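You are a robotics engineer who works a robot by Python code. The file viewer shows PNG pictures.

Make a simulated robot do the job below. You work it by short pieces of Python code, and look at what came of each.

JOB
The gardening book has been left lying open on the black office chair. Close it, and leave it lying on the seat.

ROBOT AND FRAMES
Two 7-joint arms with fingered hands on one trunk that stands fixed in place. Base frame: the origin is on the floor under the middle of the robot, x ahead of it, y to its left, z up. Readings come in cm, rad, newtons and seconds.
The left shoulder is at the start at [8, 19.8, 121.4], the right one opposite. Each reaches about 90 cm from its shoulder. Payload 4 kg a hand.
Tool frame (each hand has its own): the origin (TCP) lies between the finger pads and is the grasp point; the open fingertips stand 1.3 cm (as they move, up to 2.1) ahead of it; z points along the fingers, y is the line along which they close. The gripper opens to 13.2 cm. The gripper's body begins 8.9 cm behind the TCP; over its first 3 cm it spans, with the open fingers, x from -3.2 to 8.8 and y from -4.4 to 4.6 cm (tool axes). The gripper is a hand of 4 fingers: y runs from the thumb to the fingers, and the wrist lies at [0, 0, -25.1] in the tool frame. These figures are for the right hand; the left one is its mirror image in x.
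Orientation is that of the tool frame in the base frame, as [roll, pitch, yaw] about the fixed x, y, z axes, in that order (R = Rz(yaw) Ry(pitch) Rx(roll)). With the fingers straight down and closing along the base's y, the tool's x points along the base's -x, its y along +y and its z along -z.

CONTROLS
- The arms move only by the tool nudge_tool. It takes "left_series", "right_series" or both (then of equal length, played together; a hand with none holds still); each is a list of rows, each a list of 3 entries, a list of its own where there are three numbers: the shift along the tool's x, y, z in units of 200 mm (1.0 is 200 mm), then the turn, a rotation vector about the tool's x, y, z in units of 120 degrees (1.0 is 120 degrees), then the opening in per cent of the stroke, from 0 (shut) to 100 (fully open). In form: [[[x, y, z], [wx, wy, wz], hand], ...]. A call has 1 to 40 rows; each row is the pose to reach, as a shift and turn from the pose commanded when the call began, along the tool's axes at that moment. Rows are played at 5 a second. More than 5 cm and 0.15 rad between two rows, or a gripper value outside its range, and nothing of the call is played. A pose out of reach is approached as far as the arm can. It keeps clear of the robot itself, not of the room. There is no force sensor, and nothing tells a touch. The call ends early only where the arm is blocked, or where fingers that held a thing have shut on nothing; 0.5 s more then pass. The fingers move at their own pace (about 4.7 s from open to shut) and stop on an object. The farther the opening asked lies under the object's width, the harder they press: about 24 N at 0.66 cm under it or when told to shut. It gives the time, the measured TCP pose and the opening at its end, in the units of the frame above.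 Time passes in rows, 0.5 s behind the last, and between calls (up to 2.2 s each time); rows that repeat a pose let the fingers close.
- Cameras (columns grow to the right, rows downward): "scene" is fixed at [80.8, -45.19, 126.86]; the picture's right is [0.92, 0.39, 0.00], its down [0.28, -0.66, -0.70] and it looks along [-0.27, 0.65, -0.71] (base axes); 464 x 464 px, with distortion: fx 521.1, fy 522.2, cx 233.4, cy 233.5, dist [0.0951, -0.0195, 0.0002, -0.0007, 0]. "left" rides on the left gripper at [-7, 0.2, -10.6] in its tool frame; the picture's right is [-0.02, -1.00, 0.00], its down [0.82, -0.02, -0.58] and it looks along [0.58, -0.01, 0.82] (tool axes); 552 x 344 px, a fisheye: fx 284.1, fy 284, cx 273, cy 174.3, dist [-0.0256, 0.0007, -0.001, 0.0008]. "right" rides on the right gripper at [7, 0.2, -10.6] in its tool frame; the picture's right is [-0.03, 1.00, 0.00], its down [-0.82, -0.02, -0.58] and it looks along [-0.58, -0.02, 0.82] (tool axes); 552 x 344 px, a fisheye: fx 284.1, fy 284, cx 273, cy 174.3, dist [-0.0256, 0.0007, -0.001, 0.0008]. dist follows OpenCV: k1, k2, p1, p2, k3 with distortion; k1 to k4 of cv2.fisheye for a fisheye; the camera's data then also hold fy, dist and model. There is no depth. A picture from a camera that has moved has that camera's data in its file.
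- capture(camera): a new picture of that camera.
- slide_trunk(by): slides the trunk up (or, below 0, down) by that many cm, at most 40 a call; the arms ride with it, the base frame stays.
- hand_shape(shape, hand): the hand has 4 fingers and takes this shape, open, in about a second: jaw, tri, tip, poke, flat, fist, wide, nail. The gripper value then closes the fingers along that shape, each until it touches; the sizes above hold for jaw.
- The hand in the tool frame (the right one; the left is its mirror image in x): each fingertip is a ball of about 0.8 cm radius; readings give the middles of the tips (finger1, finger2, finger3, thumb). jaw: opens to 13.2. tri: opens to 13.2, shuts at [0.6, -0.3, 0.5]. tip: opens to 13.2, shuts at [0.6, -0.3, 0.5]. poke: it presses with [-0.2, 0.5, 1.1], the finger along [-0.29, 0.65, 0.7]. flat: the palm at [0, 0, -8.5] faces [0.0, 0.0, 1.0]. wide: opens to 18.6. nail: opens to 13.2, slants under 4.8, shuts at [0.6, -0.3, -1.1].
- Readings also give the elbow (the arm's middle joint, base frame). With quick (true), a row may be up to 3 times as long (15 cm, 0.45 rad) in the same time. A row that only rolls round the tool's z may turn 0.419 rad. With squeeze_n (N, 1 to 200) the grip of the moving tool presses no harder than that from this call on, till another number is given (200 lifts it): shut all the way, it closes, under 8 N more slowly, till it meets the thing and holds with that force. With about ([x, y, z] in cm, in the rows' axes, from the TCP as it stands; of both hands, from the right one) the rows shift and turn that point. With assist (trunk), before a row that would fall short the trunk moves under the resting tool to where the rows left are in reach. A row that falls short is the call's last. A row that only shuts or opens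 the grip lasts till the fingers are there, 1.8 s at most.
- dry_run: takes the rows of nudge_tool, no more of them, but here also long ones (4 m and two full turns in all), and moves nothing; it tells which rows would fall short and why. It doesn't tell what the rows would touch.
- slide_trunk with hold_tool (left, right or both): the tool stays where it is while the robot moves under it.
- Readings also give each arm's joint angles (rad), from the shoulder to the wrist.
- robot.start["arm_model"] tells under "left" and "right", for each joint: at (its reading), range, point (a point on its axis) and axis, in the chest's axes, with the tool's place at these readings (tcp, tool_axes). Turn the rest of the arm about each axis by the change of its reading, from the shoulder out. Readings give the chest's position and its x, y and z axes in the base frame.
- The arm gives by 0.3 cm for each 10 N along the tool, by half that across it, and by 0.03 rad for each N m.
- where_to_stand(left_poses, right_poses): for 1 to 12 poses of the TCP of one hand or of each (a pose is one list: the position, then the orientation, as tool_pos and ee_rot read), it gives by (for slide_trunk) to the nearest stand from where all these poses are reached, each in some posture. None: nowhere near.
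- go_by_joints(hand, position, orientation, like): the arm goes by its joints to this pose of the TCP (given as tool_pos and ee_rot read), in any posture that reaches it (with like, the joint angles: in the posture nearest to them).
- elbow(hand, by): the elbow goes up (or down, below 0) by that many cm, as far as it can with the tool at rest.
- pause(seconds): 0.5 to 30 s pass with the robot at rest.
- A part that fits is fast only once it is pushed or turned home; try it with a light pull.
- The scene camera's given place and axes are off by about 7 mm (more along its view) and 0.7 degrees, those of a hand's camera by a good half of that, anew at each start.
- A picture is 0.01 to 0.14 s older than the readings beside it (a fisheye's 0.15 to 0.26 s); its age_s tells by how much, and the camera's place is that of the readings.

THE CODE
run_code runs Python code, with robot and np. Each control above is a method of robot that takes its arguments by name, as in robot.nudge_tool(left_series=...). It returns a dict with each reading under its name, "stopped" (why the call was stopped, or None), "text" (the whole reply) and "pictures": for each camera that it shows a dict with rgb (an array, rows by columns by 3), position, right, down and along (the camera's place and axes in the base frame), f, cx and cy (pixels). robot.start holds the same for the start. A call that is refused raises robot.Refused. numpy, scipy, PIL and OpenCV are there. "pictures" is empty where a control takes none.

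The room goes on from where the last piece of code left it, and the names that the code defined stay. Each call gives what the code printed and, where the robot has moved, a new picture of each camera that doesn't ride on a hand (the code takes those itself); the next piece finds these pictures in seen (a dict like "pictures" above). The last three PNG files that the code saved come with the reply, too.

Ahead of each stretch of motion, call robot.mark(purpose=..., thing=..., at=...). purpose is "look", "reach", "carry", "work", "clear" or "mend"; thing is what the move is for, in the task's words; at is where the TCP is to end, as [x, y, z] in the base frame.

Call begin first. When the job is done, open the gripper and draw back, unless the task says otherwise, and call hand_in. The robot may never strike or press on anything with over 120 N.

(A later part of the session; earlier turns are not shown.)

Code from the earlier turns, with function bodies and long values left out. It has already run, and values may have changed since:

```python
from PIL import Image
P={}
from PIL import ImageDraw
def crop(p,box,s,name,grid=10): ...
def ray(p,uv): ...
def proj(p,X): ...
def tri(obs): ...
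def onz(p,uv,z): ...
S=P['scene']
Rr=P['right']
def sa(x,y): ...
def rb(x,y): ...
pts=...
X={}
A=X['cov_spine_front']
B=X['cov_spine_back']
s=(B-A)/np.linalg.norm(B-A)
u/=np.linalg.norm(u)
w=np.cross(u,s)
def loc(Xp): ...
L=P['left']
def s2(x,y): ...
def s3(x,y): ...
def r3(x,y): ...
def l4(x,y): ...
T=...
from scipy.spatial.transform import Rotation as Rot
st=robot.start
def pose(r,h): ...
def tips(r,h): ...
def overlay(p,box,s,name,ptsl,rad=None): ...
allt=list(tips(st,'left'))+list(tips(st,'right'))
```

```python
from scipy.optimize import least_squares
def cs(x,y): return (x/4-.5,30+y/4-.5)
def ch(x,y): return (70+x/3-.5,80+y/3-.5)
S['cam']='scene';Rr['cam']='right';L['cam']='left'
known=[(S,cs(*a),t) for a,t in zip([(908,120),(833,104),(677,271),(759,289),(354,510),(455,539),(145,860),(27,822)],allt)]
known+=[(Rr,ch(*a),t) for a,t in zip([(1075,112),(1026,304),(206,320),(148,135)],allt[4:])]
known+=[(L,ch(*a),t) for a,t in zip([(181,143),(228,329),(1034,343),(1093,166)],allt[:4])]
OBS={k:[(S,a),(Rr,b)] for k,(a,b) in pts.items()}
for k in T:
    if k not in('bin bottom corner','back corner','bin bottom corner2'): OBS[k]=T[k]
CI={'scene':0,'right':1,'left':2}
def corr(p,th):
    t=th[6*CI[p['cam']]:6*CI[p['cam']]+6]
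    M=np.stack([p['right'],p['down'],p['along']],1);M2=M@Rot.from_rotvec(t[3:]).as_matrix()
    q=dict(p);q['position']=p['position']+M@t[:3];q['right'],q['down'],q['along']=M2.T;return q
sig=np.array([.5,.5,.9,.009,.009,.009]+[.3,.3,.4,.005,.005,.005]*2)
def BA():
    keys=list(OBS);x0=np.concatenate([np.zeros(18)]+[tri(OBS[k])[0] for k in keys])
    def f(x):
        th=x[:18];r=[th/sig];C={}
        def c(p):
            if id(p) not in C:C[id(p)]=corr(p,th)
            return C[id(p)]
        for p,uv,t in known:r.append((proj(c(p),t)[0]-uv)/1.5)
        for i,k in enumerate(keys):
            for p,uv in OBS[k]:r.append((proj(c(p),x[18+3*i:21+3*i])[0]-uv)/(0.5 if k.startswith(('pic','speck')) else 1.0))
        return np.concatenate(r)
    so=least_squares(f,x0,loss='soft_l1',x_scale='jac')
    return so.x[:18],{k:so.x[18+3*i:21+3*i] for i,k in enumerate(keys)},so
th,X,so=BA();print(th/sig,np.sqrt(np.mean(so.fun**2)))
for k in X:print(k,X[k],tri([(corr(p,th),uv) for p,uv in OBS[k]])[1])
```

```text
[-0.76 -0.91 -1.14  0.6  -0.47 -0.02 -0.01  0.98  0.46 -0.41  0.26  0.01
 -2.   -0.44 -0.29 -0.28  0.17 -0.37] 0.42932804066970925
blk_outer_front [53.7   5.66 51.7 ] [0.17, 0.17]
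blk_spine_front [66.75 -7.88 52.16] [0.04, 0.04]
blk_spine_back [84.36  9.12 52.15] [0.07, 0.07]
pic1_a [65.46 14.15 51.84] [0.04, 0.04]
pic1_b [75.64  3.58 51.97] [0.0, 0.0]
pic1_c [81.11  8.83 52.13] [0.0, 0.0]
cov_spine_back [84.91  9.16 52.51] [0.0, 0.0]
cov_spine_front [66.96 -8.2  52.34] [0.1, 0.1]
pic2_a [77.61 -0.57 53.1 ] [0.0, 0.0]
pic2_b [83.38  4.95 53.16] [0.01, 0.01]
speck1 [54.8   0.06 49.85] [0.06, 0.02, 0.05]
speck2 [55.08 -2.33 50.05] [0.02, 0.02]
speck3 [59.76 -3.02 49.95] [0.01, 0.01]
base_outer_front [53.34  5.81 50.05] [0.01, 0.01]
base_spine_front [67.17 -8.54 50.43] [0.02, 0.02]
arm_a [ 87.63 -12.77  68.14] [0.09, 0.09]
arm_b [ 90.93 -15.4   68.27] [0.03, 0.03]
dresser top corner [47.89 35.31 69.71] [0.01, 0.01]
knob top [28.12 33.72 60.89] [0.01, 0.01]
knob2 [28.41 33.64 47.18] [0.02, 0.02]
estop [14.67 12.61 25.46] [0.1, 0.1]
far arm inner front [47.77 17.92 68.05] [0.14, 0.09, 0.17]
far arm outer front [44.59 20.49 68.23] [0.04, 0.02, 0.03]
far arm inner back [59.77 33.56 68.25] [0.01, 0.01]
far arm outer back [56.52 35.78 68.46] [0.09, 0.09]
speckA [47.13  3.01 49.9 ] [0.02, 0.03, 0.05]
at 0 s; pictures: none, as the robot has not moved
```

```python
Sc,Rc,Lc=corr(S,th),corr(Rr,th),corr(L,th)
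A=X['cov_spine_front'].copy();B=X['cov_spine_back'].copy();A[2]=B[2]=52.3
s=(B-A)/np.linalg.norm(B-A);w=np.array([0,0,1.]);u=np.cross(s,w);print(A,s,u)
for k in X: print(k,loc(X[k]))
for cam,nm,uv,O in [(Rc,'outer_front',rb(65,628),A),(Rc,'outer_back',rb(382,823),B),(Rc,'pic2_c',rb(271,718),X['pic2_a']),(Rc,'pic2_d',rb(362,775),X['pic2_b']),(Sc,'front edge',sa(375,895),A),(Sc,'back edge',sa(1007,643),B),(Sc,'pic',sa(800,862),X['pic2_a'])]:
    o,d=ray(cam,uv);t=((O-o)@s)/(d@s);Xp=o+t*d;l=loc(Xp);print(nm,Xp,l,np.hypot(l[1],l[2]),np.degrees(np.arctan2(l[2],l[1])))
for nm,uv in [('near arm back inner',r3(410,930)),('near arm back outer',r3(375,957))]:
    for z in (67,68.2): x=onz(Rc,uv,z);print(nm,x,loc(x))
for nm,uv in [('seat FL',r3(480,50)),('seat FR',r3(68,550)),('front mid',r3(235,320)),('right side',r3(135,608)),('seat BR',r3(470,772))]:
    x=onz(Rc,uv,48);print(nm,x,loc(x))
# armrest tube: in the vertical plane through the pad's centre line
cl=(X['arm_a']+X['arm_b'])/2; cf=(X['far arm inner front']+X['far arm outer front'])/2
side=(cl-cf);side[2]=0;side/=np.linalg.norm(side);print('side',side)
for uv in [r3(170,745),r3(165,800),r3(190,850),r3(230,870)]:
    o,d=ray(Rc,uv);x=o+d*((cl-o)@side)/(d@side);print('near tube',x,loc(x))
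for uv in [s3(258,495),s3(212,340),s3(220,295),s3(250,270)]:
    o,d=ray(Sc,uv);x=o+d*((cf-o)@side)/(d@side);print('far tube',x,loc(x))

AM=st['arm_model']
def fk(h,q,chest):
    m=AM[h];R=np.eye(3);t=np.zeros(3);J=[];ax=[]
    for i in range(7):
        p=np.array(m['point'][i]);a=np.array(m['axis'][i]);a=a/np.linalg.norm(a)
        J.append(R@p+t+chest);ax.append(R@a)
        Ri=Rot.from_rotvec(a*(q[i]-m['at'][i])).as_matrix()
        t=t+R@(p-Ri@p);R=R@Ri
    return R@np.array(m['tcp'])+t+chest,R@np.array(m['tool_axes']).T,np.array(J),np.array(ax)
def ik(h,p,R,q0,chest,reg=0.02):
    rg=np.array(AM[h]['range']);q0=np.clip(q0,rg[:,0]+1e-4,rg[:,1]-1e-4)
    def f(q):
        pp,RR,_,_=fk(h,q,chest);return np.concatenate([pp-p,30*Rot.from_matrix(RR@R.T).as_rotvec(),reg*(q-q0)])
    def jac(q):
        pp,RR,J,ax=fk(h,q,chest);return np.vstack([np.cross(ax,pp-J).T,30*ax.T,reg*np.eye(7)])
    so=least_squares(f,q0,jac,bounds=(rg[:,0],rg[:,1]),max_nfev=80)
    return so.x,np.linalg.norm(so.fun[:6])
print(fk('right',st['right_joint angles'],np.array(st['chest position']))[:3])
```

```text
[66.96 -8.2  52.3 ] [0.72 0.7  0.  ] [ 0.7  -0.72  0.  ]
blk_outer_front [  0.1  -19.19  -0.6 ]
blk_spine_front [ 0.07 -0.38 -0.14]
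blk_spine_back [24.55 -0.36 -0.15]
pic1_a [ 14.46 -17.12  -0.46]
pic1_b [14.43 -2.44 -0.33]
pic1_c [22.01 -2.41 -0.17]
cov_spine_back [24.98 -0.    0.21]
cov_spine_front [0.   0.   0.04]
pic2_a [12.96  1.92  0.8 ]
pic2_b [20.95  1.96  0.86]
speck1 [ -3.   -14.39  -2.45]
speck2 [ -4.46 -12.48  -2.25]
speck3 [-1.58 -8.73 -2.35]
base_outer_front [ -0.05 -19.55  -2.25]
base_spine_front [-0.09  0.38 -1.87]
arm_a [11.68 17.65 15.84]
arm_b [12.23 21.84 15.97]
dresser top corner [ 16.54 -44.54  17.41]
knob top [  1.22 -57.14   8.59]
knob2 [  1.38 -56.88  -5.12]
estop [-23.13 -51.31 -26.84]
far arm inner front [  4.36 -32.12  15.75]
far arm outer front [  3.87 -36.18  15.93]
far arm inner back [ 23.86 -35.03  15.95]
far arm outer back [ 23.07 -38.88  16.16]
speckA [ -6.46 -21.85  -2.4 ]
outer_front [ 80.19 -21.89  57.68] [ 0.   19.03  5.38] 19.778885108511115 15.791877785283852
outer_back [98.   -4.38 58.2 ] [24.98 18.83  5.9 ] 19.733538675951205 17.394970260895455
pic2_c [ 87.91 -11.22  57.5 ] [12.96 16.73  5.2 ] 17.517778554687347 17.27875916520845
pic2_d [93.77 -5.79 57.42] [20.95 16.9   5.12] 17.66064378890124 16.840246094029403
front edge [ 75.5  -17.03  55.38] [ 0.   12.28  3.08] 12.659558980890388 14.09436941482628
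back edge [93.57  0.21 56.11] [24.98 12.45  3.81] 13.018381464397736 17.016047284578878
pic [ 88.07 -11.38  57.74] [12.96 16.96  5.44] 17.810894221830097 17.770027066905914
near arm back inner [101.45   2.96  67.  ] [32.56 15.95 14.7 ]
near arm back inner [99.05  2.43 68.2 ] [30.47 14.66 15.9 ]
near arm back outer [106.38   0.64  67.  ] [34.48 21.04 14.7 ]
near arm back outer [103.79   0.2   68.2 ] [32.32 19.56 15.9 ]
seat FL [40.13  4.26 48.  ] [-10.63 -27.61  -4.3 ]
seat FR [ 75.98 -23.4   48.  ] [-4.08 17.2  -4.3 ]
front mid [ 57.99 -10.5   48.  ] [-8.05 -4.58 -4.3 ]
right side [ 81.85 -18.79  48.  ] [ 3.35 17.96 -4.3 ]
seat BR [104.89  12.36  48.  ] [41.56 11.59 -4.3 ]
side [ 0.79 -0.61  0.  ]
near tube [ 87.8  -16.    57.17] [ 9.56 20.09  4.87]
near tube [ 87.69 -16.15  62.49] [ 9.38 20.12 10.19]
near tube [ 89.07 -14.35  65.95] [11.62 19.79 13.65]
near tube [ 91.21 -11.59  66.38] [15.08 19.29 14.08]
far tube [46.27 19.32 44.69] [  4.26 -34.17  -7.61]
far tube [44.74 17.33 60.79] [  1.78 -33.81   8.49]
far tube [45.22 17.95 64.2 ] [  2.55 -33.92  11.9 ]
far tube [46.51 19.63 65.32] [  4.65 -34.22  13.02]
(array([ 44.42, -11.11,  88.26]), array([[-1.,  0.,  0.],
       [ 0.,  1.,  0.],
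       [-0.,  0., -1.]]), array([[  7.95, -19.82, 131.36],
       [  7.97, -19.82, 121.36],
       [  0.38, -21.64, 106.49],
       [ 16.54, -17.78, 102.15],
       [ 26.57, -15.39, 103.59],
       [ 44.35, -11.14, 113.4 ],
       [ 44.37, -11.14, 106.4 ]]))
at 0 s; pictures: none, as the robot has not moved
```

```python
ch0=np.array(st['chest position'])
pl,Rl=pose(st,'left');q=np.array(st['left_joint angles'])
for D in range(0,36,3):
    q,e=ik('left',pl,Rl,q,ch0-[0,0,D]);print('left hold',D,q,round(e,2),fk('left',q,ch0-[0,0,D])[2][3])
def W(sv,uv,wv): return A+sv*s+uv*u+wv*w
def arc(phi,rad=16,sv=3,tilt=20,sg=1,yaw=0,roll=None):
    f=np.radians(phi);r=np.cos(f)*u+np.sin(f)*w
    g=f if roll is None else np.radians(roll)
    x=sg*(np.cos(g)*u+np.sin(g)*w);R=np.stack([x,np.cross(s,x),s],1)
    R=Rot.from_rotvec(w*np.radians(yaw)).as_matrix()@Rot.from_rotvec(-u*np.radians(tilt)).as_matrix()@R
    return A+sv*s+rad*r,R
print(arc(17)[1][:,2])
def P6(p,R): return [float(v) for v in list(p)+list(Rot.from_matrix(R).as_euler('xyz'))]
for sg in (1,-1):
    print(robot.where_to_stand(right_poses=[P6(*arc(17,sv=-5,sg=sg))]+[P6(*arc(f,sg=sg)) for f in (17,45,90,135,171)])['text'])
pr,Rr0=pose(st,'right')
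def interp(p0,R0,p1,R1,n):
    rv=Rot.from_matrix(R0.T@R1).as_rotvec()
    return [(p0+(p1-p0)*t,R0@Rot.from_rotvec(rv*t).as_matrix()) for t in np.linspace(0,1,n+1)[1:]]
for sg in (1,-1):
  for D in (30,):
    q=np.array(st['right_joint angles']);p1,R1=arc(17,sv=-6,sg=sg)
    print('sg',sg,'turn',np.degrees(Rot.from_matrix(Rr0.T@R1).magnitude()))
    for p,R in interp(pr,Rr0,p1+[0,0,D],R1,10):
        q,e=ik('right',p,R,q,ch0);print('  go',q,round(e,2))
    for f in [17,30,50,70,90,110,130,150,171]:
        q,e=ik('right',*arc(f,sg=sg),q,ch0-[0,0,D]);J=fk('right',q,ch0-[0,0,D])[2];print(f,q,round(e,2),J[3],J[5])
```

```text
left hold 0 [ 0.19 -0.6   1.59  0.96  1.01 -2.54  2.39] 0.0 [ 14.34  20.92 101.31]
left hold 3 [ 0.19 -0.59  1.66  0.94  1.14 -2.69  2.52] 0.0 [14.88 21.03 99.46]
left hold 6 [ 0.19 -0.56  1.66  0.98  1.3  -2.86  2.68] 1.01 [15.44 21.14 96.68]
left hold 9 [ 0.19 -0.56  1.66  1.02  1.3  -2.86  2.68] 3.24 [15.54 21.16 93.72]
left hold 12 [ 0.19 -0.55  1.66  1.06  1.3  -2.86  2.68] 5.43 [15.68 21.19 90.78]
left hold 15 [ 0.19 -0.54  1.66  1.1   1.3  -2.86  2.68] 7.59 [15.91 21.23 87.88]
left hold 18 [ 0.19 -0.52  1.66  1.13  1.3  -2.86  2.68] 9.71 [16.27 21.3  85.05]
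left hold 21 [ 0.19 -0.49  1.66  1.14  1.3  -2.86  2.68] 11.79 [16.86 21.41 82.34]
left hold 24 [ 0.19 -0.43  1.66  1.12  1.3  -2.86  2.68] 13.83 [17.89 21.62 79.9 ]
left hold 27 [ 0.19  0.43  1.66  0.03  1.3  -2.86  2.68] 14.35 [27.43 23.48 90.62]
left hold 30 [ 0.19  0.49  1.66  0.03  1.3  -2.86  2.68] 15.48 [27.6  23.51 88.67]
left hold 33 [ 0.19  0.54  1.66  0.03  1.3  -2.86  2.68] 16.6 [27.71 23.53 86.76]
[ 0.68  0.65 -0.34]
by: -50.0
by: -50.0
sg 1 turn 156.39931930836718
  go [-0.25 -0.44  1.45  1.1   1.95  2.63  0.46] 0.0
  go [-0.25 -0.44  1.34  1.23  2.08  2.37  0.41] 0.0
  go [-0.21 -0.46  1.25  1.34  2.24  2.1   0.33] 0.0
  go [-0.15 -0.47  1.16  1.42  2.43  1.82  0.2 ] 0.0
  go [-0.06 -0.46  1.07  1.45  2.66  1.56  0.  ] 0.0
  go [ 0.05 -0.03  0.3   1.9   2.86  1.54 -0.33] 0.0
  go [ 0.05  0.3  -0.21  2.11  2.86  1.55 -0.55] 4.59
  go [ 0.05  0.38 -0.21  2.04  2.86  1.59 -0.79] 9.57
  go [ 0.08  0.5  -0.21  1.96  2.86  1.72 -1.11] 14.39
  go [ 0.15  0.66 -0.21  1.82  2.86  1.97 -1.57] 18.6
17 [-0.05  0.69 -0.21  1.64  2.86  1.52 -1.19] 18.62 [ 29.53 -18.79  65.12] [ 57.39 -17.47  77.98]
30 [-0.04  0.71 -0.21  1.71  2.86  1.65 -1.48] 17.32 [ 30.14 -19.03  65.63] [ 56.69 -18.09  81.06]
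50 [-0.04  0.71 -0.21  1.83  2.86  1.78 -1.87] 15.09 [ 30.17 -18.84  65.66] [ 54.65 -17.77  84.19]
70 [-0.08  0.67 -0.21  1.96  2.86  1.84 -2.2 ] 12.83 [ 29.09 -18.08  64.81] [ 51.74 -16.22  85.48]
90 [-0.15  0.59 -0.21  2.09  2.86  1.83 -2.49] 10.82 [ 26.82 -17.    63.24] [ 48.31 -13.79  84.95]
110 [-0.24  0.48 -0.21  2.19  2.86  1.74 -2.74] 9.31 [ 23.32 -16.08  61.28] [ 44.74 -10.84  82.67]
130 [-0.35  0.35 -0.21  2.23  2.86  1.56 -2.96] 8.43 [ 18.87 -15.88  59.42] [41.35 -7.73 78.72]
150 [-0.49  0.16 -0.21  2.17  2.86  1.12 -3.  ] 8.39 [ 12.81 -17.27  57.83] [37.39 -4.18 70.8 ]
171 [-0.57  0.15 -0.45  2.08  2.86  0.56 -3.  ] 9.31 [  8.88 -19.26  57.65] [34.68 -2.81 60.41]
sg -1 turn 75.0834214631254
  go [-0.13 -0.37  1.39  1.1   2.02  2.79  0.56] 0.0
  go [-0.03 -0.26  1.21  1.21  2.23  2.68  0.66] 0.0
  go [ 0.06 -0.16  1.05  1.27  2.46  2.54  0.79] 0.0
  go [ 0.14 -0.07  0.92  1.29  2.7   2.38  0.91] 0.0
  go [0.21 0.14 0.53 1.5  2.86 2.31 0.99] 0.0
  go [ 0.23  0.57 -0.21  1.87  2.86  2.35  1.02] 3.01
  go [ 0.24  0.62 -0.21  1.83  2.86  2.32  1.09] 7.03
  go [ 0.23  0.65 -0.21  1.81  2.86  2.27  1.18] 11.04
  go [ 0.2   0.67 -0.21  1.8   2.86  2.17  1.33] 14.94
  go [ 0.15  0.66 -0.21  1.82  2.86  1.97  1.57] 18.6
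17 [-0.05  0.69 -0.21  1.64  2.86  1.52  1.95] 18.62 [ 29.53 -18.79  65.12] [ 57.4  -17.47  77.98]
30 [-0.04  0.71 -0.21  1.71  2.86  1.65  1.66] 17.33 [ 30.14 -19.03  65.63] [ 56.69 -18.09  81.06]
50 [-0.04  0.71 -0.21  1.83  2.86  1.78  1.28] 15.09 [ 30.17 -18.84  65.66] [ 54.65 -17.77  84.19]
70 [-0.08  0.67 -0.21  1.96  2.86  1.84  0.95] 12.83 [ 29.1  -18.08  64.81] [ 51.74 -16.22  85.48]
90 [-0.15  0.59 -0.21  2.09  2.86  1.83  0.66] 10.82 [ 26.82 -17.    63.24] [ 48.31 -13.79  84.96]
110 [-0.24  0.48 -0.21  2.19  2.86  1.74  0.4 ] 9.31 [ 23.32 -16.07  61.28] [ 44.74 -10.84  82.67]
130 [-0.35  0.35 -0.21  2.23  2.86  1.56  0.18] 8.43 [ 18.87 -15.88  59.43] [41.35 -7.73 78.72]
150 [-0.46  0.21 -0.21  2.2   2.86  1.29  0.  ] 8.12 [ 14.33 -16.72  58.13] [38.39 -4.94 73.16]
171 [-0.54  0.1  -0.21  2.08  2.86  0.94 -0.16] 8.24 [ 10.79 -18.16  57.54] [36.2  -3.05 65.92]
at 0 s; pictures: scene
```

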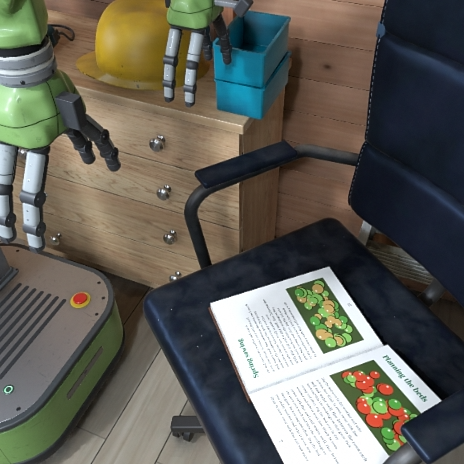

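```python
rgR=np.array(AM['right']['range'])
def margin(q,rg=rgR): return np.minimum(q-rg[:,0],rg[:,1]-q)
seeds={'neg':[0.2,0.7,0.5,0.6,1.2,-1.2,0],'pos':[0.2,0.7,0.5,0.6,-2.0,1.2,0],'cur':[0.1,0.7,0.5,0.6,2.5,1.2,0]}
for D in (30,35,40,45,50):
  for tilt in (10,20,35):
    for nm in ('neg',):
        q=np.array(seeds[nm]);out=[]
        for f,sv in [(17,-4),(17,3),(50,3),(90,3),(130,3),(171,3),(171,-4)]:
            q,e=ik('right',*arc(f,sv=sv,tilt=tilt,sg=1),q,ch0-[0,0,D]);out.append((q,e))
        print(D,tilt,nm,[round(float(o[1]),1) for o in out],out[1][0],out[3][0],out[5][0])
print(AM['right']['range'])
```

```text
30 10 neg [0.0, 0.0, 0.0, 0.0, 0.0, 0.0, 0.0] [ 0.26  0.77  0.32  0.15  1.89 -1.18  1.31] [ 0.08 -0.07  0.9   1.09  1.41 -1.15  0.87] [-0.24 -0.27  0.48  1.46  1.26 -0.69 -0.77]
30 20 neg [0.0, 0.0, 0.0, 0.0, 0.0, 0.0, 0.0] [ 0.25  0.69  0.56  0.07  1.62 -1.14  1.52] [ 0.06 -0.12  1.17  0.87  1.26 -1.27  1.02] [-0.25 -0.39  0.8   1.33  0.99 -0.84 -0.44]
30 35 neg [0.0, 0.0, 0.0, 0.0, 0.0, 0.0, 0.0] [ 0.2   0.73  0.64  0.06  1.25 -1.18  1.85] [ 0.01  0.    1.28  0.73  1.09 -1.52  1.29] [-0.3  -0.37  0.99  1.23  0.78 -1.17 -0.07]
35 10 neg [0.0, 0.0, 0.0, 0.0, 0.0, 0.0, 0.0] [ 0.26  0.6   0.64  0.13  1.81 -1.19  1.48] [ 0.08 -0.14  1.16  0.94  1.39 -1.19  0.94] [-0.24 -0.4   0.75  1.43  1.16 -0.76 -0.6 ]
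35 20 neg [0.0, 0.0, 0.0, 0.0, 0.0, 0.0, 0.0] [ 0.25  0.6   0.79  0.04  1.56 -1.18  1.66] [ 0.06 -0.12  1.36  0.76  1.25 -1.32  1.1 ] [-0.25 -0.48  1.    1.31  0.95 -0.93 -0.32]
35 35 neg [0.0, 0.0, 0.0, 0.0, 0.0, 0.0, 0.0] [ 0.2   0.69  0.81  0.04  1.23 -1.26  1.97] [ 0.01  0.05  1.39  0.64  1.11 -1.6   1.36] [-0.3  -0.4   1.13  1.24  0.8  -1.3   0.03]
40 10 neg [0.0, 0.0, 0.0, 0.0, 0.0, 0.0, 0.0] [ 0.26  0.53  0.83  0.14  1.74 -1.21  1.64] [ 0.08 -0.12  1.29  0.89  1.36 -1.24  1.05] [-0.24 -0.45  0.9   1.45  1.07 -0.85 -0.42]
40 20 neg [0.0, 0.0, 0.0, 0.0, 0.0, 0.0, 0.0] [ 0.25  0.57  0.94  0.03  1.52 -1.23  1.8 ] [ 0.06 -0.08  1.46  0.7   1.25 -1.39  1.2 ] [-0.25 -0.5   1.13  1.33  0.92 -1.04 -0.19]
40 35 neg [0.0, 0.0, 0.0, 0.0, 0.0, 0.0, 0.0] [ 0.2   0.7   0.91  0.04  1.22 -1.34  2.09] [ 0.01  0.14  1.45  0.58  1.14 -1.69  1.45] [-0.3  -0.38  1.21  1.26  0.82 -1.44  0.14]
45 10 neg [0.0, 0.0, 0.0, 0.0, 0.0, 0.0, 0.0] [ 0.26  0.51  0.96  0.14  1.68 -1.23  1.77] [ 0.08 -0.07  1.38  0.84  1.34 -1.31  1.16] [-0.24 -0.47  1.02  1.48  1.01 -0.95 -0.26]
45 20 neg [0.0, 0.0, 0.0, 0.0, 0.0, 0.0, 0.0] [ 0.25  0.58  1.04  0.03  1.48 -1.28  1.92] [ 0.06  0.01  1.52  0.65  1.25 -1.47  1.3 ] [-0.25 -0.49  1.21  1.37  0.9  -1.17 -0.05]
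45 35 neg [0.0, 0.0, 0.0, 0.0, 0.0, 0.0, 0.0] [ 0.2   0.74  0.97  0.04  1.22 -1.43  2.2 ] [ 0.01  0.26  1.46  0.53  1.17 -1.79  1.55] [-0.3  -0.31  1.25  1.28  0.87 -1.6   0.25]
50 10 neg [0.0, 0.0, 0.0, 0.0, 0.0, 0.0, 0.0] [ 0.26  0.53  1.06  0.12  1.64 -1.26  1.88] [ 0.08  0.02  1.46  0.77  1.33 -1.37  1.26] [-0.24 -0.45  1.12  1.49  0.97 -1.07 -0.12]
50 20 neg [0.0, 0.0, 0.0, 0.0, 0.0, 0.0, 0.0] [ 0.25  0.62  1.1   0.03  1.46 -1.33  2.04] [ 0.06  0.13  1.54  0.6   1.26 -1.55  1.4 ] [-0.25 -0.43  1.27  1.39  0.91 -1.32  0.08]
50 35 neg [0.0, 0.0, 0.0, 0.0, 0.0, 0.0, 0.0] [ 0.2   0.81  0.98  0.04  1.22 -1.51  2.3 ] [ 0.01  0.41  1.44  0.48  1.22 -1.88  1.64] [-0.3  -0.2   1.27  1.3   0.94 -1.77  0.38]
[[-1.8675, 1.8675], [-1.15192, 2.16421], [-0.45379, 1.65806], [0.03491, 2.56563], [-2.86234, 2.86234], [-2.86234, 2.86234], [-3.00197, 3.00197]]
at 0 s; pictures: none, as the robot has not moved
```

```python
D=30
def rows_from(p0,R0,poses,ops):
    if np.isscalar(ops): ops=[ops]*len(poses)
    return [[[float(v) for v in R0.T@(p-p0)/20],[float(v) for v in Rot.from_matrix(R0.T@R).as_rotvec()/np.radians(120)],float(o)] for (p,R),o in zip(poses,ops)]
def steps(p0,R0,poses):
    a=[(p0,R0)]+list(poses)
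    return max(np.linalg.norm(a[i+1][0]-a[i][0]) for i in range(len(poses))),max(Rot.from_matrix(a[i][1].T@a[i+1][1]).magnitude() for i in range(len(poses)))
def ease(n,f=0.15):
    t=(np.arange(n)+.5)/n;v=np.minimum(1,np.minimum(t,1-t)/f);return np.cumsum(v)/v.sum()
pg,Rg=arc(17,tilt=20)
ppre=pg-10*Rg[:,2];print('pre',ppre,loc(ppre))
q0=np.array(st['right_joint angles'])
q1,e=ik('right',ppre+[0,0,D],Rg,np.array([0.3,0.3,1.0,0.4,1.6,-1.3,1.5]),ch0);print(q1,e)
N=32
path=[]
for t in ease(N,0.12):
    q=q0+(q1-q0)*t;p,R,J,_=fk('right',q,ch0);R=Rot.from_matrix(R).as_matrix();path.append((p,R))
for p,R in path[::2]:print(p,R[:,2])
print(steps(pr,Rr0,path))
plp=np.array([57,23,79.+D]);Rlp=Rot.from_euler('y',-55,degrees=True).as_matrix()@Rl
rv=Rot.from_matrix(Rl.T@Rlp).as_rotvec()
lpath=[(pl+(plp-pl)*t,Rl@Rot.from_rotvec(rv*t).as_matrix()) for t in ease(N,0.2)]
q=np.array(st['left_joint angles'])
for p,R in lpath[3::4]:
    q,e=ik('left',p,R,q,ch0);J=fk('left',q,ch0)[2];print(q,round(e,2),J[2],J[3],J[5],R[:,2])
rowsR=rows_from(pr,Rr0,path,np.linspace(100,36,N));rowsL=rows_from(pl,Rl,lpath,100)
print(robot.dry_run(left_series=rowsL,right_series=rowsR)['text'])
```

```text
pre [ 73.   -23.65  60.4 ] [-6.4 15.3  8.1]
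[ 0.4   0.28  0.99  0.26  1.6  -1.4   1.78] 7.050060598114381e-06
[ 44.68 -11.61  88.18] [ 0.01 -0.01 -1.  ]
[ 46.8  -15.57  87.81] [ 0.06 -0.14 -0.99]
[ 50.74 -22.5   88.35] [ 0.16 -0.36 -0.92]
[ 54.93 -28.87  90.34] [ 0.26 -0.55 -0.79]
[ 59.16 -33.95  93.39] [ 0.38 -0.69 -0.62]
[ 63.39 -37.47  96.97] [ 0.5  -0.75 -0.43]
[ 67.53 -39.34 100.54] [ 0.61 -0.75 -0.25]
[ 71.45 -39.62 103.6 ] [ 0.73 -0.68 -0.08]
[ 74.98 -38.51 105.71] [ 0.83 -0.55  0.04]
[ 77.88 -36.35 106.57] [ 0.92 -0.38  0.12]
[ 79.9  -33.52 106.04] [ 0.98 -0.17  0.13]
[ 80.82 -30.46 104.15] [0.99 0.04 0.1 ]
[ 80.42 -27.59 101.09] [0.97 0.25 0.01]
[ 78.6  -25.31  97.17] [ 0.89  0.44 -0.12]
[ 75.51 -23.97  93.  ] [ 0.77  0.58 -0.26]
[ 73.3  -23.66  90.68] [ 0.69  0.65 -0.33]
(np.float64(4.137293875107166), 0.13091272512093804)
[ 0.19 -0.62  1.6   1.    1.01 -2.52  2.39] 0.0 [ -1.56  17.85 107.67] [ 14.13  20.87 101.37] [ 42.98  26.44 110.34] [ 0.05  0.   -1.  ]
[ 0.18 -0.64  1.61  1.12  0.99 -2.47  2.36] 0.0 [ -1.9   17.85 107.91] [ 13.74  20.75 101.41] [ 41.53  25.93 113.44] [ 0.18  0.   -0.98]
[ 0.18 -0.64  1.61  1.24  0.97 -2.4   2.33] 0.0 [ -1.95  17.93 107.93] [ 13.65  20.69 101.3 ] [ 40.    25.36 116.39] [ 0.32  0.   -0.95]
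[ 0.17 -0.63  1.58  1.34  0.93 -2.31  2.29] 0.0 [ -1.71  18.08 107.74] [ 13.91  20.67 101.07] [ 38.65  24.8  118.81] [ 0.46  0.   -0.89]
[ 0.15 -0.59  1.55  1.43  0.87 -2.21  2.25] 0.0 [ -1.21  18.28 107.38] [ 14.46  20.68 100.79] [ 37.56  24.23 120.73] [ 0.59  0.   -0.81]
[ 0.14 -0.54  1.51  1.5   0.81 -2.1   2.2 ] 0.0 [ -0.51  18.52 106.92] [ 15.26  20.69 100.49] [ 36.81  23.66 122.19] [ 0.7   0.   -0.71]
[ 0.12 -0.48  1.47  1.54  0.75 -1.98  2.16] 0.0 [  0.27  18.75 106.47] [ 16.16  20.68 100.23] [ 36.46  23.16 123.16] [ 0.79  0.   -0.61]
[ 0.12 -0.46  1.45  1.56  0.73 -1.94  2.14] 0.0 [  0.59  18.84 106.31] [ 16.51  20.67 100.15] [ 36.42  22.98 123.43] [ 0.82  0.   -0.57]
every row is in reach
left fingertips at the last pose, as now bent (base frame): [[58.3, 30.4, 110.3], [56.2, 30.4, 107.4], [56.2, 15.6, 107.4], [58.3, 15.6, 110.3]]
right fingertips at the last pose, as now bent (base frame): [[74.4, -27.7, 84.2], [71.7, -25.5, 83.2], [72.2, -19.0, 96.5], [74.8, -21.2, 97.5]]
at 0 s; pictures: scene
```

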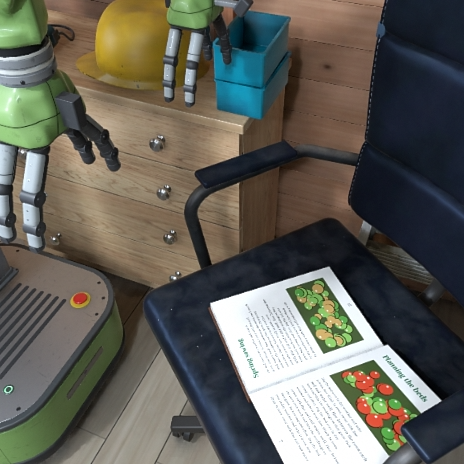

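```python
def mkpath(N,bl):
    out=[];Q=[]
    for t in ease(N,0.12):
        qj=q0+(q1-q0)*t;pj=fk('right',qj,ch0)[0];pt=(1-bl)*(pr+(ppre+[0,0,D]-pr)*t)+bl*pj
        so=least_squares(lambda x:np.concatenate([fk('right',np.r_[x,qj[4:]],ch0)[0]-pt,0.3*(x-qj[:4])]),qj[:4],bounds=(rgR[:4,0]+.03,rgR[:4,1]-.03))
        q=np.r_[so.x,qj[4:]];p,R,J,_=fk('right',q,ch0);out.append((p,Rot.from_matrix(R).as_matrix()));Q.append(q)
    return out,Q
path,Q=mkpath(N,0.3)
for (p,R),q in list(zip(path,Q))[1::2]:print(p,R[:,2],q,fk('right',q,ch0)[2][5])
print(steps(pr,Rr0,path))
rowsR=rows_from(pr,Rr0,path,np.linspace(100,36,N))
print(robot.dry_run(left_series=rowsL,right_series=rowsR)['text'])
# whole job, shifted up by D, as one dry run
ext=[(p+[0,0,D],R) for p,R in [arc(f) for f in (17,40,65,90,115,140,171)]]
print(robot.dry_run(right_series=rows_from(pr,Rr0,path+ext,36))['text'])
```

```text
[ 45.16 -11.89  88.12] [ 0.03 -0.06 -1.  ] [-0.26 -0.48  1.58  0.95  1.84  2.78  0.53] [ 44.34 -10.33 113.19]
[ 47.23 -14.13  88.17] [ 0.14 -0.24 -0.96] [-0.31 -0.5   1.59  0.93  1.83  2.55  0.6 ] [ 43.74  -8.19 112.35]
[ 49.89 -16.82  88.68] [ 0.29 -0.41 -0.86] [-0.37 -0.56  1.61  0.92  1.81  2.24  0.69] [ 42.5   -6.47 110.36]
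[ 52.57 -19.17  89.56] [ 0.46 -0.52 -0.72] [-0.39 -0.64  1.6   0.94  1.79  1.94  0.78] [ 41.08  -6.08 107.69]
[ 55.26 -21.09  90.69] [ 0.61 -0.56 -0.56] [-0.38 -0.71  1.56  0.98  1.78  1.64  0.87] [ 39.92  -6.93 104.69]
[ 57.94 -22.52  91.89] [ 0.74 -0.55 -0.39] [-0.34 -0.74  1.49  1.02  1.76  1.34  0.96] [ 39.38  -8.7  101.72]
[ 60.57 -23.46  93.02] [ 0.84 -0.49 -0.24] [-0.27 -0.74  1.42  1.04  1.74  1.04  1.05] [ 39.53 -11.09  99.05]
[ 63.11 -23.94  93.92] [ 0.91 -0.4  -0.12] [-0.18 -0.71  1.36  1.02  1.73  0.73  1.14] [ 40.24 -13.93  96.87]
[ 65.5  -24.06  94.49] [ 0.96 -0.28 -0.03] [-0.08 -0.66  1.31  0.98  1.71  0.43  1.23] [ 41.35 -17.12  95.25]
[ 67.66 -23.92  94.65] [ 0.99 -0.13  0.02] [ 0.02 -0.59  1.28  0.91  1.69  0.13  1.32] [ 42.75 -20.6   94.21]
[ 69.53 -23.64  94.4 ] [1.   0.03 0.02] [ 0.12 -0.5   1.26  0.83  1.67 -0.17  1.41] [ 44.41 -24.32  93.79]
[ 71.03 -23.36  93.76] [ 0.98  0.19 -0.01] [ 0.22 -0.39  1.24  0.71  1.66 -0.48  1.5 ] [ 46.37 -28.23  94.05]
[ 72.12 -23.19  92.81] [ 0.93  0.36 -0.09] [ 0.3  -0.23  1.22  0.57  1.64 -0.78  1.59] [ 48.77 -32.24  95.01]
[ 72.77 -23.25  91.66] [ 0.83  0.52 -0.2 ] [ 0.36 -0.02  1.16  0.41  1.62 -1.08  1.68] [ 51.82 -36.21  96.69]
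[ 72.98 -23.51  90.71] [ 0.72  0.62 -0.31] [ 0.39  0.19  1.05  0.29  1.61 -1.32  1.75] [ 54.86 -39.15  98.39]
[ 73.   -23.65  90.4 ] [ 0.68  0.65 -0.34] [ 0.4   0.28  0.99  0.26  1.6  -1.4   1.78] [ 56.02 -40.07  99.  ]
(np.float64(1.9240997648664497), 0.14486112404903861)
every row is in reach
left fingertips at the last pose, as now bent (base frame): [[58.3, 30.4, 110.3], [56.2, 30.4, 107.4], [56.2, 15.6, 107.4], [58.3, 15.6, 110.3]]
right fingertips at the last pose, as now bent (base frame): [[74.4, -27.7, 84.2], [71.7, -25.5, 83.2], [72.2, -19.0, 96.5], [74.8, -21.2, 97.5]]
right hand would fall short: row 35 (row 35: joint 4, 7 at its end (1 is at the shoulder); short by 5.8 cm and 4.835 rad; another posture of the arm reaches the last pose; with assist the robot looks for a place from which the rows are in reach)
right fingertips at the last pose, as now bent (base frame): [[59.9, 7.8, 91.8], [62.2, 5.1, 91.3], [57.0, 3.3, 77.6], [54.7, 6.0, 78.1]]
at 0 s; pictures: scene
```

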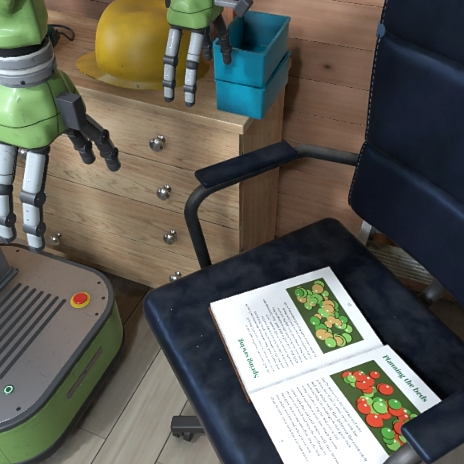

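```python
for sd in ([0.3,0.3,1.0,0.4,-2.3,1.3,-2],[0.3,0.3,1.0,0.4,-2.3,1.3,0]):
    q=np.array(sd)
    for f in (17,40,65,90,171):
        q,e=ik('right',*arc(f),q,ch0-[0,0,D]);print(f,q,round(e,2))
def biased(path,deg):
    out=[]
    for i,(p,R) in enumerate(path):
        t=(i+1)/len(path);k=np.sin(np.pi*t**1.6)**2
        ax=np.cross([0,0,1.],R[:,2]);ax/=np.linalg.norm(ax)+1e-9
        out.append((p,Rot.from_rotvec(ax*np.radians(deg)*k).as_matrix()@R))
    return out
PB={bl:mkpath(N,bl)[0] for bl in (0.3,0.6,1.0)}
for bl in PB:
    for deg in (-5,0,4,8,12,16,22):
        pa=biased(PB[bl],deg)
        print(bl,deg,np.round(steps(pr,Rr0,pa),3),robot.dry_run(right_series=rows_from(pr,Rr0,pa+ext,36))['text'].split('\n')[0][:170])
```

```text
17 [ 0.25  0.66  0.48  0.26 -2.2   1.16 -2.16] 0.0
40 [ 0.22  0.39  0.76  0.5  -2.37  1.24 -2.31] 0.0
65 [ 0.15  0.15  0.95  0.75 -2.51  1.3  -2.53] 0.0
90 [ 0.06 -0.07  1.06  0.99 -2.62  1.3  -2.8 ] 0.0
171 [-0.57 -0.64  1.66  0.1  -2.86 -0.32 -3.  ] 11.62
17 [ 0.25  0.66  0.34  0.46 -2.25  1.19 -2.09] 0.0
40 [ 0.22  0.44  0.55  0.73 -2.42  1.29 -2.24] 0.0
65 [ 0.15  0.24  0.7   0.99 -2.56  1.36 -2.48] 0.0
90 [ 0.06  0.04  0.78  1.23 -2.67  1.37 -2.75] 0.0
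171 [-0.57 -0.64  1.66  0.1  -2.86 -0.32 -3.  ] 11.62
0.3 -5 [1.92 0.15] right hand would fall short: row 35 (row 35: joint 4, 7 at its end (1 is at the shoulder); short by 5.8 cm and 4.835 rad; another posture of the arm reaches the last pose
0.3 0 [1.92 0.14] right hand would fall short: row 35 (row 35: joint 4, 7 at its end (1 is at the shoulder); short by 5.8 cm and 4.835 rad; another posture of the arm reaches the last pose
0.3 4 [1.92 0.14] right hand would fall short: row 22, 35 (row 22: joint 3 at its end (1 is at the shoulder); short by 0.8 cm and 0.087 rad; another posture of the arm reaches the last pos
0.3 8 [1.92 0.14] right hand would fall short: row 22, 23, 24, 25, 26, 27, 28, 29, 30, 31, 32, 33, 34, 35, 36, 37, 38, 39 (row 22: joint 3, 5 at its end (1 is at the shoulder); short by 0.
0.3 12 [1.92 0.14] right hand would fall short: row 21, 22, 23, 24, 25, 26, 27, 28, 29, 30, 31, 32, 33, 34, 35, 36, 37, 38, 39 (row 21: joint 3, 5 at its end (1 is at the shoulder); short b
0.3 16 [1.92 0.14] right hand would fall short: row 21, 22, 23, 24, 25, 26, 27, 28, 29, 30, 31, 32, 33, 34, 35, 36, 37, 38, 39 (row 21: joint 5 at its end (1 is at the shoulder); short by 0
0.3 22 [1.92 0.14] right hand would fall short: row 22, 23, 24, 25, 26, 27, 28, 29, 30, 31, 32, 33, 34, 35, 36, 37, 38, 39 (row 22: joint 5 at its end (1 is at the shoulder); short by 1.2 c
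0.6 -5 [2.85 0.14] right hand would fall short: row 35 (row 35: joint 4, 7 at its end (1 is at the shoulder); short by 5.7 cm and 4.835 rad; another posture of the arm reaches the last pose
0.6 0 [2.85 0.14] right hand would fall short: row 35 (row 35: joint 4, 7 at its end (1 is at the shoulder); short by 5.8 cm and 4.835 rad; another posture of the arm reaches the last pose
0.6 4 [2.85 0.14] right hand would fall short: row 35 (row 35: joint 4, 7 at its end (1 is at the shoulder); short by 5.8 cm and 4.835 rad; another posture of the arm reaches the last pose
0.6 8 [2.85 0.13] right hand would fall short: row 21, 22, 23, 24, 25, 26, 27, 28, 29, 30, 31, 32, 33, 34, 35 (row 21: joint 5 at its end (1 is at the shoulder); short by 0.4 cm and 0.035 
0.6 12 [2.85 0.13] right hand would fall short: row 21, 22, 23, 24, 25, 26, 27, 28, 29, 30, 31, 32, 33, 34, 35, 36, 37, 38, 39 (row 21: joint 5 at its end (1 is at the shoulder); short by 0
0.6 16 [2.85 0.13] right hand would fall short: row 21, 22, 23, 24, 25, 26, 27, 28, 29, 30, 31, 32, 33, 34, 35, 36, 37, 38, 39 (row 21: joint 5 at its end (1 is at the shoulder); short by 0
0.6 22 [2.85 0.13] right hand would fall short: row 21, 22, 23, 24, 25, 26, 27, 28, 29, 30, 31, 32, 33, 34, 35, 36, 37, 38, 39 (row 21: joint 5 at its end (1 is at the shoulder); short by 0
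1.0 -5 [4.14 0.13] right hand would fall short: row 35 (row 35: joint 4, 7 at its end (1 is at the shoulder); short by 5.8 cm and 4.835 rad; another posture of the arm reaches the last pose
1.0 0 [4.14 0.13] right hand would fall short: row 35 (row 35: joint 4, 7 at its end (1 is at the shoulder); short by 5.8 cm and 4.835 rad; another posture of the arm reaches the last pose
1.0 4 [4.14 0.13] right hand would fall short: row 22, 35 (row 22: joint 4 at its end (1 is at the shoulder); short by 1.7 cm and 0.105 rad; another posture of the arm reaches the last pos
1.0 8 [4.14 0.13] right hand would fall short: row 21, 22, 23, 24, 25, 26, 27, 28, 29, 30, 31, 32, 33, 34, 35 (row 21: joint 5 at its end (1 is at the shoulder); short by 0.7 cm and 0.052 
1.0 12 [4.14 0.13] right hand would fall short: row 21, 22, 23, 24, 25, 26, 27, 28, 29, 30, 31, 32, 33, 34, 35, 36, 37, 38, 39 (row 21: joint 5 at its end (1 is at the shoulder); short by 1
1.0 16 [4.14 0.13] right hand would fall short: row 21, 22, 23, 24, 25, 26, 27, 28, 29, 30, 31, 32, 33, 34, 35, 36, 37, 38, 39 (row 21: joint 5 at its end (1 is at the shoulder); short by 0
1.0 22 [4.14 0.13] right hand would fall short: row 21, 22, 23, 24, 25, 26, 27, 28, 29, 30, 31, 32, 33, 34, 35, 36, 37, 38, 39 (row 21: joint 5 at its end (1 is at the shoulder); short by 0
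at 0 s; pictures: scene
```

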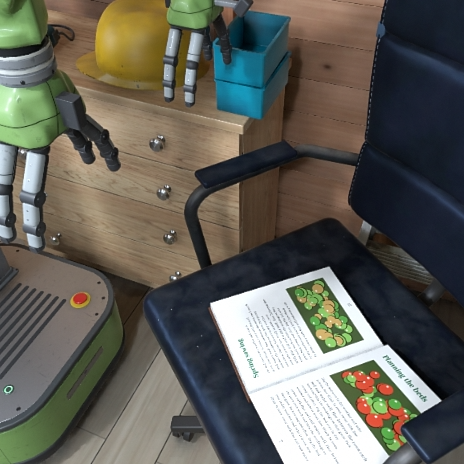

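```python
def rows_from(p0,R0,poses,ops):
    if np.isscalar(ops): ops=[ops]*len(poses)
    out=[];prev=np.zeros(3)
    for (p,R),o in zip(poses,ops):
        v=Rot.from_matrix(R0.T@R).as_rotvec();n=np.linalg.norm(v)
        if n>1e-6:
            v2=v*(n-2*np.pi)/n
            if np.linalg.norm(v2-prev)<np.linalg.norm(v-prev):v=v2
        prev=v
        out.append([[float(a) for a in R0.T@(p-p0)/20],[float(a) for a in v/np.radians(120)],float(o)])
    return out
for bl in PB:
    for deg in (-15,-10,-6,-3,0,2):
        pa=biased(PB[bl],deg)
        print(bl,deg,np.round(steps(pr,Rr0,pa),3),robot.dry_run(right_series=rows_from(pr,Rr0,pa+ext,36))['text'].split('\n')[0][:170])
```

```text
0.3 -15 [1.92 0.15] right hand would fall short: row 23, 24, 25, 26, 27, 28, 29, 30, 31, 32, 33, 34, 35, 36, 37 (row 23: joint 4, 7 at its end (1 is at the shoulder); short by 0.8 cm and 0.0
0.3 -10 [1.92 0.15] right hand would fall short: row 22, 23, 24, 25, 26, 27, 28, 29, 30, 31, 32, 33, 34, 35, 36 (row 22: the arm can't take that pose from this posture; short by 1.2 cm and 0
0.3 -6 [1.92 0.15] every row is in reach
0.3 -3 [1.92 0.14] every row is in reach
0.3 0 [1.92 0.14] every row is in reach
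0.3 2 [1.92 0.14] every row is in reach
0.6 -15 [2.85 0.14] right hand would fall short: row 22, 23, 24, 25, 26, 27, 28, 29, 30, 31, 32, 33, 34, 35, 36, 37, 38 (row 22: joint 3, 7 at its end (1 is at the shoulder); short by 1.2 cm
0.6 -10 [2.85 0.14] every row is in reach
0.6 -6 [2.85 0.14] every row is in reach
0.6 -3 [2.85 0.14] every row is in reach
0.6 0 [2.85 0.14] every row is in reach
0.6 2 [2.85 0.14] every row is in reach
1.0 -15 [4.14 0.15] right hand would fall short: row 22, 23, 24, 25, 26, 27, 28, 29, 30, 31, 32, 33, 34, 35, 36, 37, 38 (row 22: joint 3, 7 at its end (1 is at the shoulder); short by 1.8 cm
1.0 -10 [4.14 0.14] right hand would fall short: row 21 (row 21: the arm can't take that pose from this posture; short by 0.4 cm and 0.035 rad; another posture of the arm reaches the last po
1.0 -6 [4.14 0.13] every row is in reach
1.0 -3 [4.14 0.13] every row is in reach
1.0 0 [4.14 0.13] every row is in reach
1.0 2 [4.14 0.13] every row is in reach
at 0 s; pictures: scene
```

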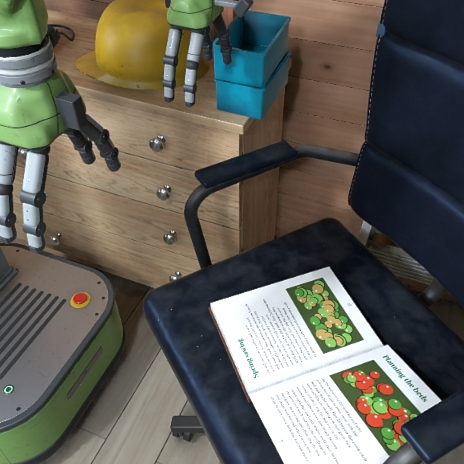

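```python
pa=biased(mkpath(N,0.5)[0],-3);pa[-1]=(ppre+[0,0,D],Rg)
print(steps(pr,Rr0,pa))
rowsR=rows_from(pr,Rr0,pa,np.linspace(98,36,N))
t=robot.dry_run(left_series=rowsL,right_series=rowsR)['text'];print(t)
assert t.startswith('every row')
robot.mark(purpose='reach',thing="the gardening book's open cover",at=[float(v) for v in ppre])
r=robot.nudge_tool(left_series=rowsL,right_series=rowsR);print(r['text'])
def snap(c,name,s=2):
    p=robot.capture(camera=c)['pictures'][c];p['cam']=c
    im=Image.fromarray(p['rgb']);im.resize((im.width*s,im.height*s),Image.LANCZOS).save(name);return p
R1=snap('right','a.png');L1=snap('left','b.png');S1=snap('scene','c.png');r1=r
```

```text
(np.float64(2.5383468554417865), 0.1392868764912315)
every row is in reach
left fingertips at the last pose, as now bent (base frame): [[58.3, 30.4, 110.3], [56.2, 30.4, 107.4], [56.2, 15.6, 107.4], [58.3, 15.6, 110.3]]
right fingertips at the last pose, as now bent (base frame): [[74.4, -27.7, 84.2], [71.7, -25.5, 83.2], [72.2, -19.0, 96.5], [74.8, -21.2, 97.5]]
time_s: 7.7
left_tool_pos: [56.88, 23.09, 109.17]
left_ee_rot: [-3.139, 0.956, -3.137]
left_opening: 13.19
left_shape: jaw
left_fingertips: [[-1.76, 7.44, 0.51], [1.88, 7.34, 0.53], [1.76, -7.35, 0.55], [-1.8, -7.37, 0.57]]
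left_joint angles: [0.117, -0.396, 1.368, 1.628, 0.768, -2.018, 2.185]
left_elbow: [17.19, 20.72, 99.38]
right_tool_pos: [72.9, -23.57, 90.51]
right_ee_rot: [-1.935, -0.279, -0.696]
right_opening: 4.78
right_shape: jaw
right_fingertips: [[1.78, 3.19, 0.51], [-1.79, 3.21, 0.53], [-1.79, -3.18, 0.54], [1.76, -3.16, 0.5]]
right_joint angles: [0.403, 0.272, 0.84, 0.522, 1.59, -1.447, 1.892]
right_elbow: [27.33, -28.38, 101.21]
left joints allow a turn about the tool's z of: [5.585, -0.873]
right joints allow a turn about the tool's z of: [1.222, -5.061]
trunk travel left (down, up): [-62.3, 21.7]
chest position: [0.2, 0.03, 121.27]
chest axes: [[1.0, 0.0, -0.0022], [0.0, 1.0, 0.0005], [0.0022, -0.0005, 1.0]]
at 8 s; pictures: scene, a.png, b.png, c.png
```

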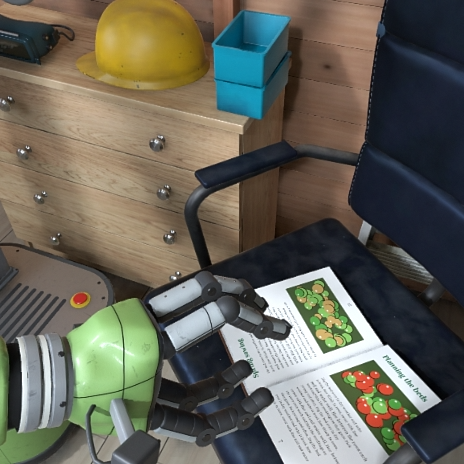

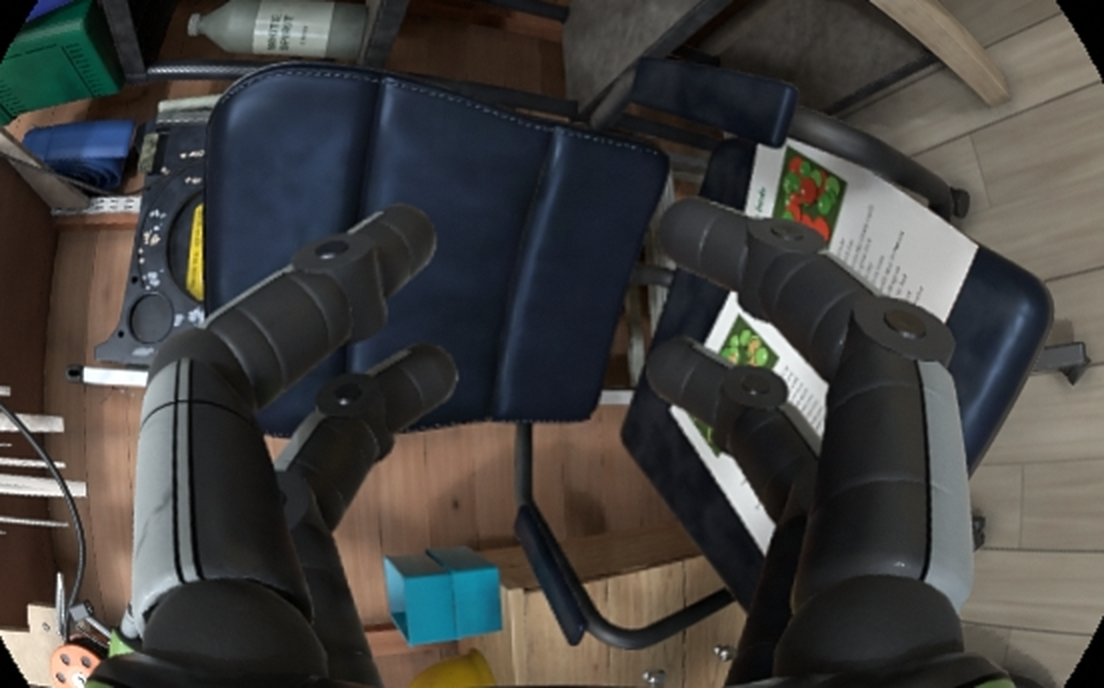

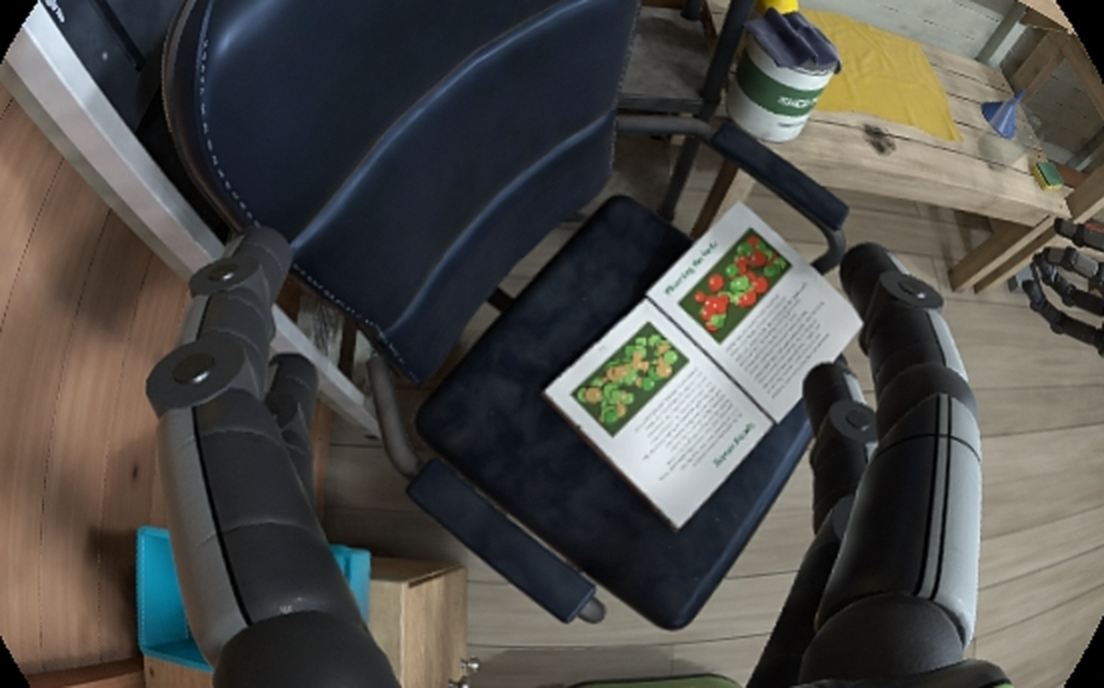

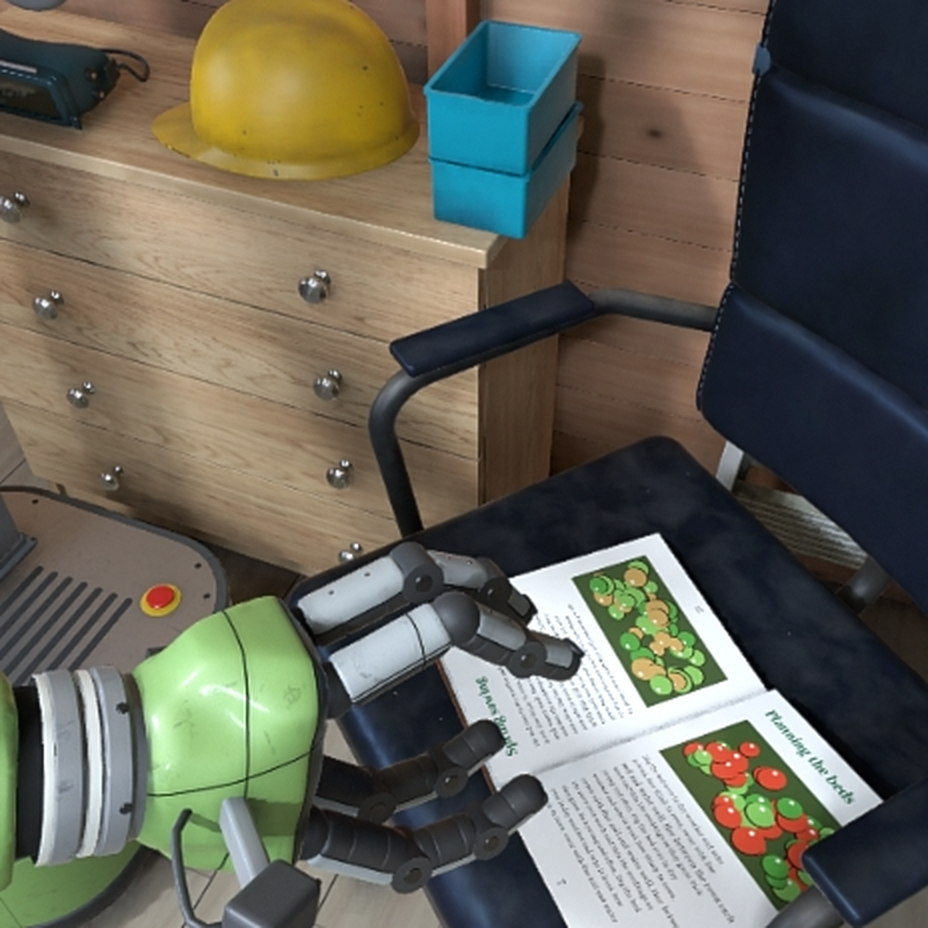

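```python
R1c,L1c,S1c=corr(R1,th),corr(L1,th),corr(S1,th)
p_,R_=pose(r1,'right')
for nm,a,b in [('f1 knuckle',(411,877),(905,320)),('f1 j2',(491,843),(789,235)),('f1 tip',(527,793),(693,232)),('th j2',(527,660),(332,250)),('th tip',(566,660),(404,236))]:
    x,e=tri([(S1c,s2(*a)),(R1c,s2(*b))]);print(nm,R_.T@(x-p_),e)
for nm,o in [('outer_front',[(Rc,rb(65,628)),(R1c,s2(978,245)),(L1c,s2(864,324))]),('outer_back',[(Rc,rb(382,823)),(L1c,s2(739,201))]),
  ('blk_outer_front',[(Rc,rb(629,90)),(Sc,sa(80,252)),(L1c,s2(678,528))]),('blk_outer_back',[(Sc,sa(557,105)),(L1c,s2(544,391))]),
  ('spine_front',[(Rc,rb(323,351)),(Sc,sa(237,617)),(L1c,s2(779,421))]),('spine_back',[(Rc,rb(610,606)),(Sc,sa(791,418)),(L1c,s2(646,294))])]:
    x,e=tri(o);print(nm,x,loc(x),e)
print('helmet brim',onz(Sc,s2(290,180),69.7),'tool',onz(Sc,s2(80,128),69.7))
overlay(L1,(250,80,450,280),5,'a.png',[X[k] for k in X]+[W(0,18.9,5.7),W(25,18.9,5.7)])
```

```text
f1 knuckle [ 2.61  5.53 -4.46] [0.09, 0.09]
f1 j2 [ 2.35  4.9  -0.89] [0.08, 0.08]
f1 tip [1.6  3.35 0.85] [0.06, 0.06]
th j2 [ 2.52 -3.99 -1.54] [0.03, 0.03]
th tip [ 1.68 -3.21  0.91] [0.0, 0.0]
outer_front [ 79.87 -21.7   57.47] [-0.1  18.68  5.17] [0.41, 0.2, 0.35]
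outer_back [97.77 -4.21 58.08] [24.92 18.55  5.78] [0.29, 0.29]
blk_outer_front [53.75  5.83 51.42] [  0.26 -19.27  -0.88] [0.24, 0.18, 0.14]
blk_outer_back [71.22 22.91 51.6 ] [ 24.69 -19.41  -0.7 ] [0.03, 0.03]
spine_front [67.07 -8.26 52.4 ] [0.04 0.12 0.1 ] [0.2, 0.11, 0.23]
spine_back [84.95  9.28 52.35] [25.08 -0.07  0.05] [0.13, 0.02, 0.11]
helmet brim [23.44 39.78 69.7 ] tool [-3.49 39.95 69.7 ]
at 8 s; pictures: a.png
```

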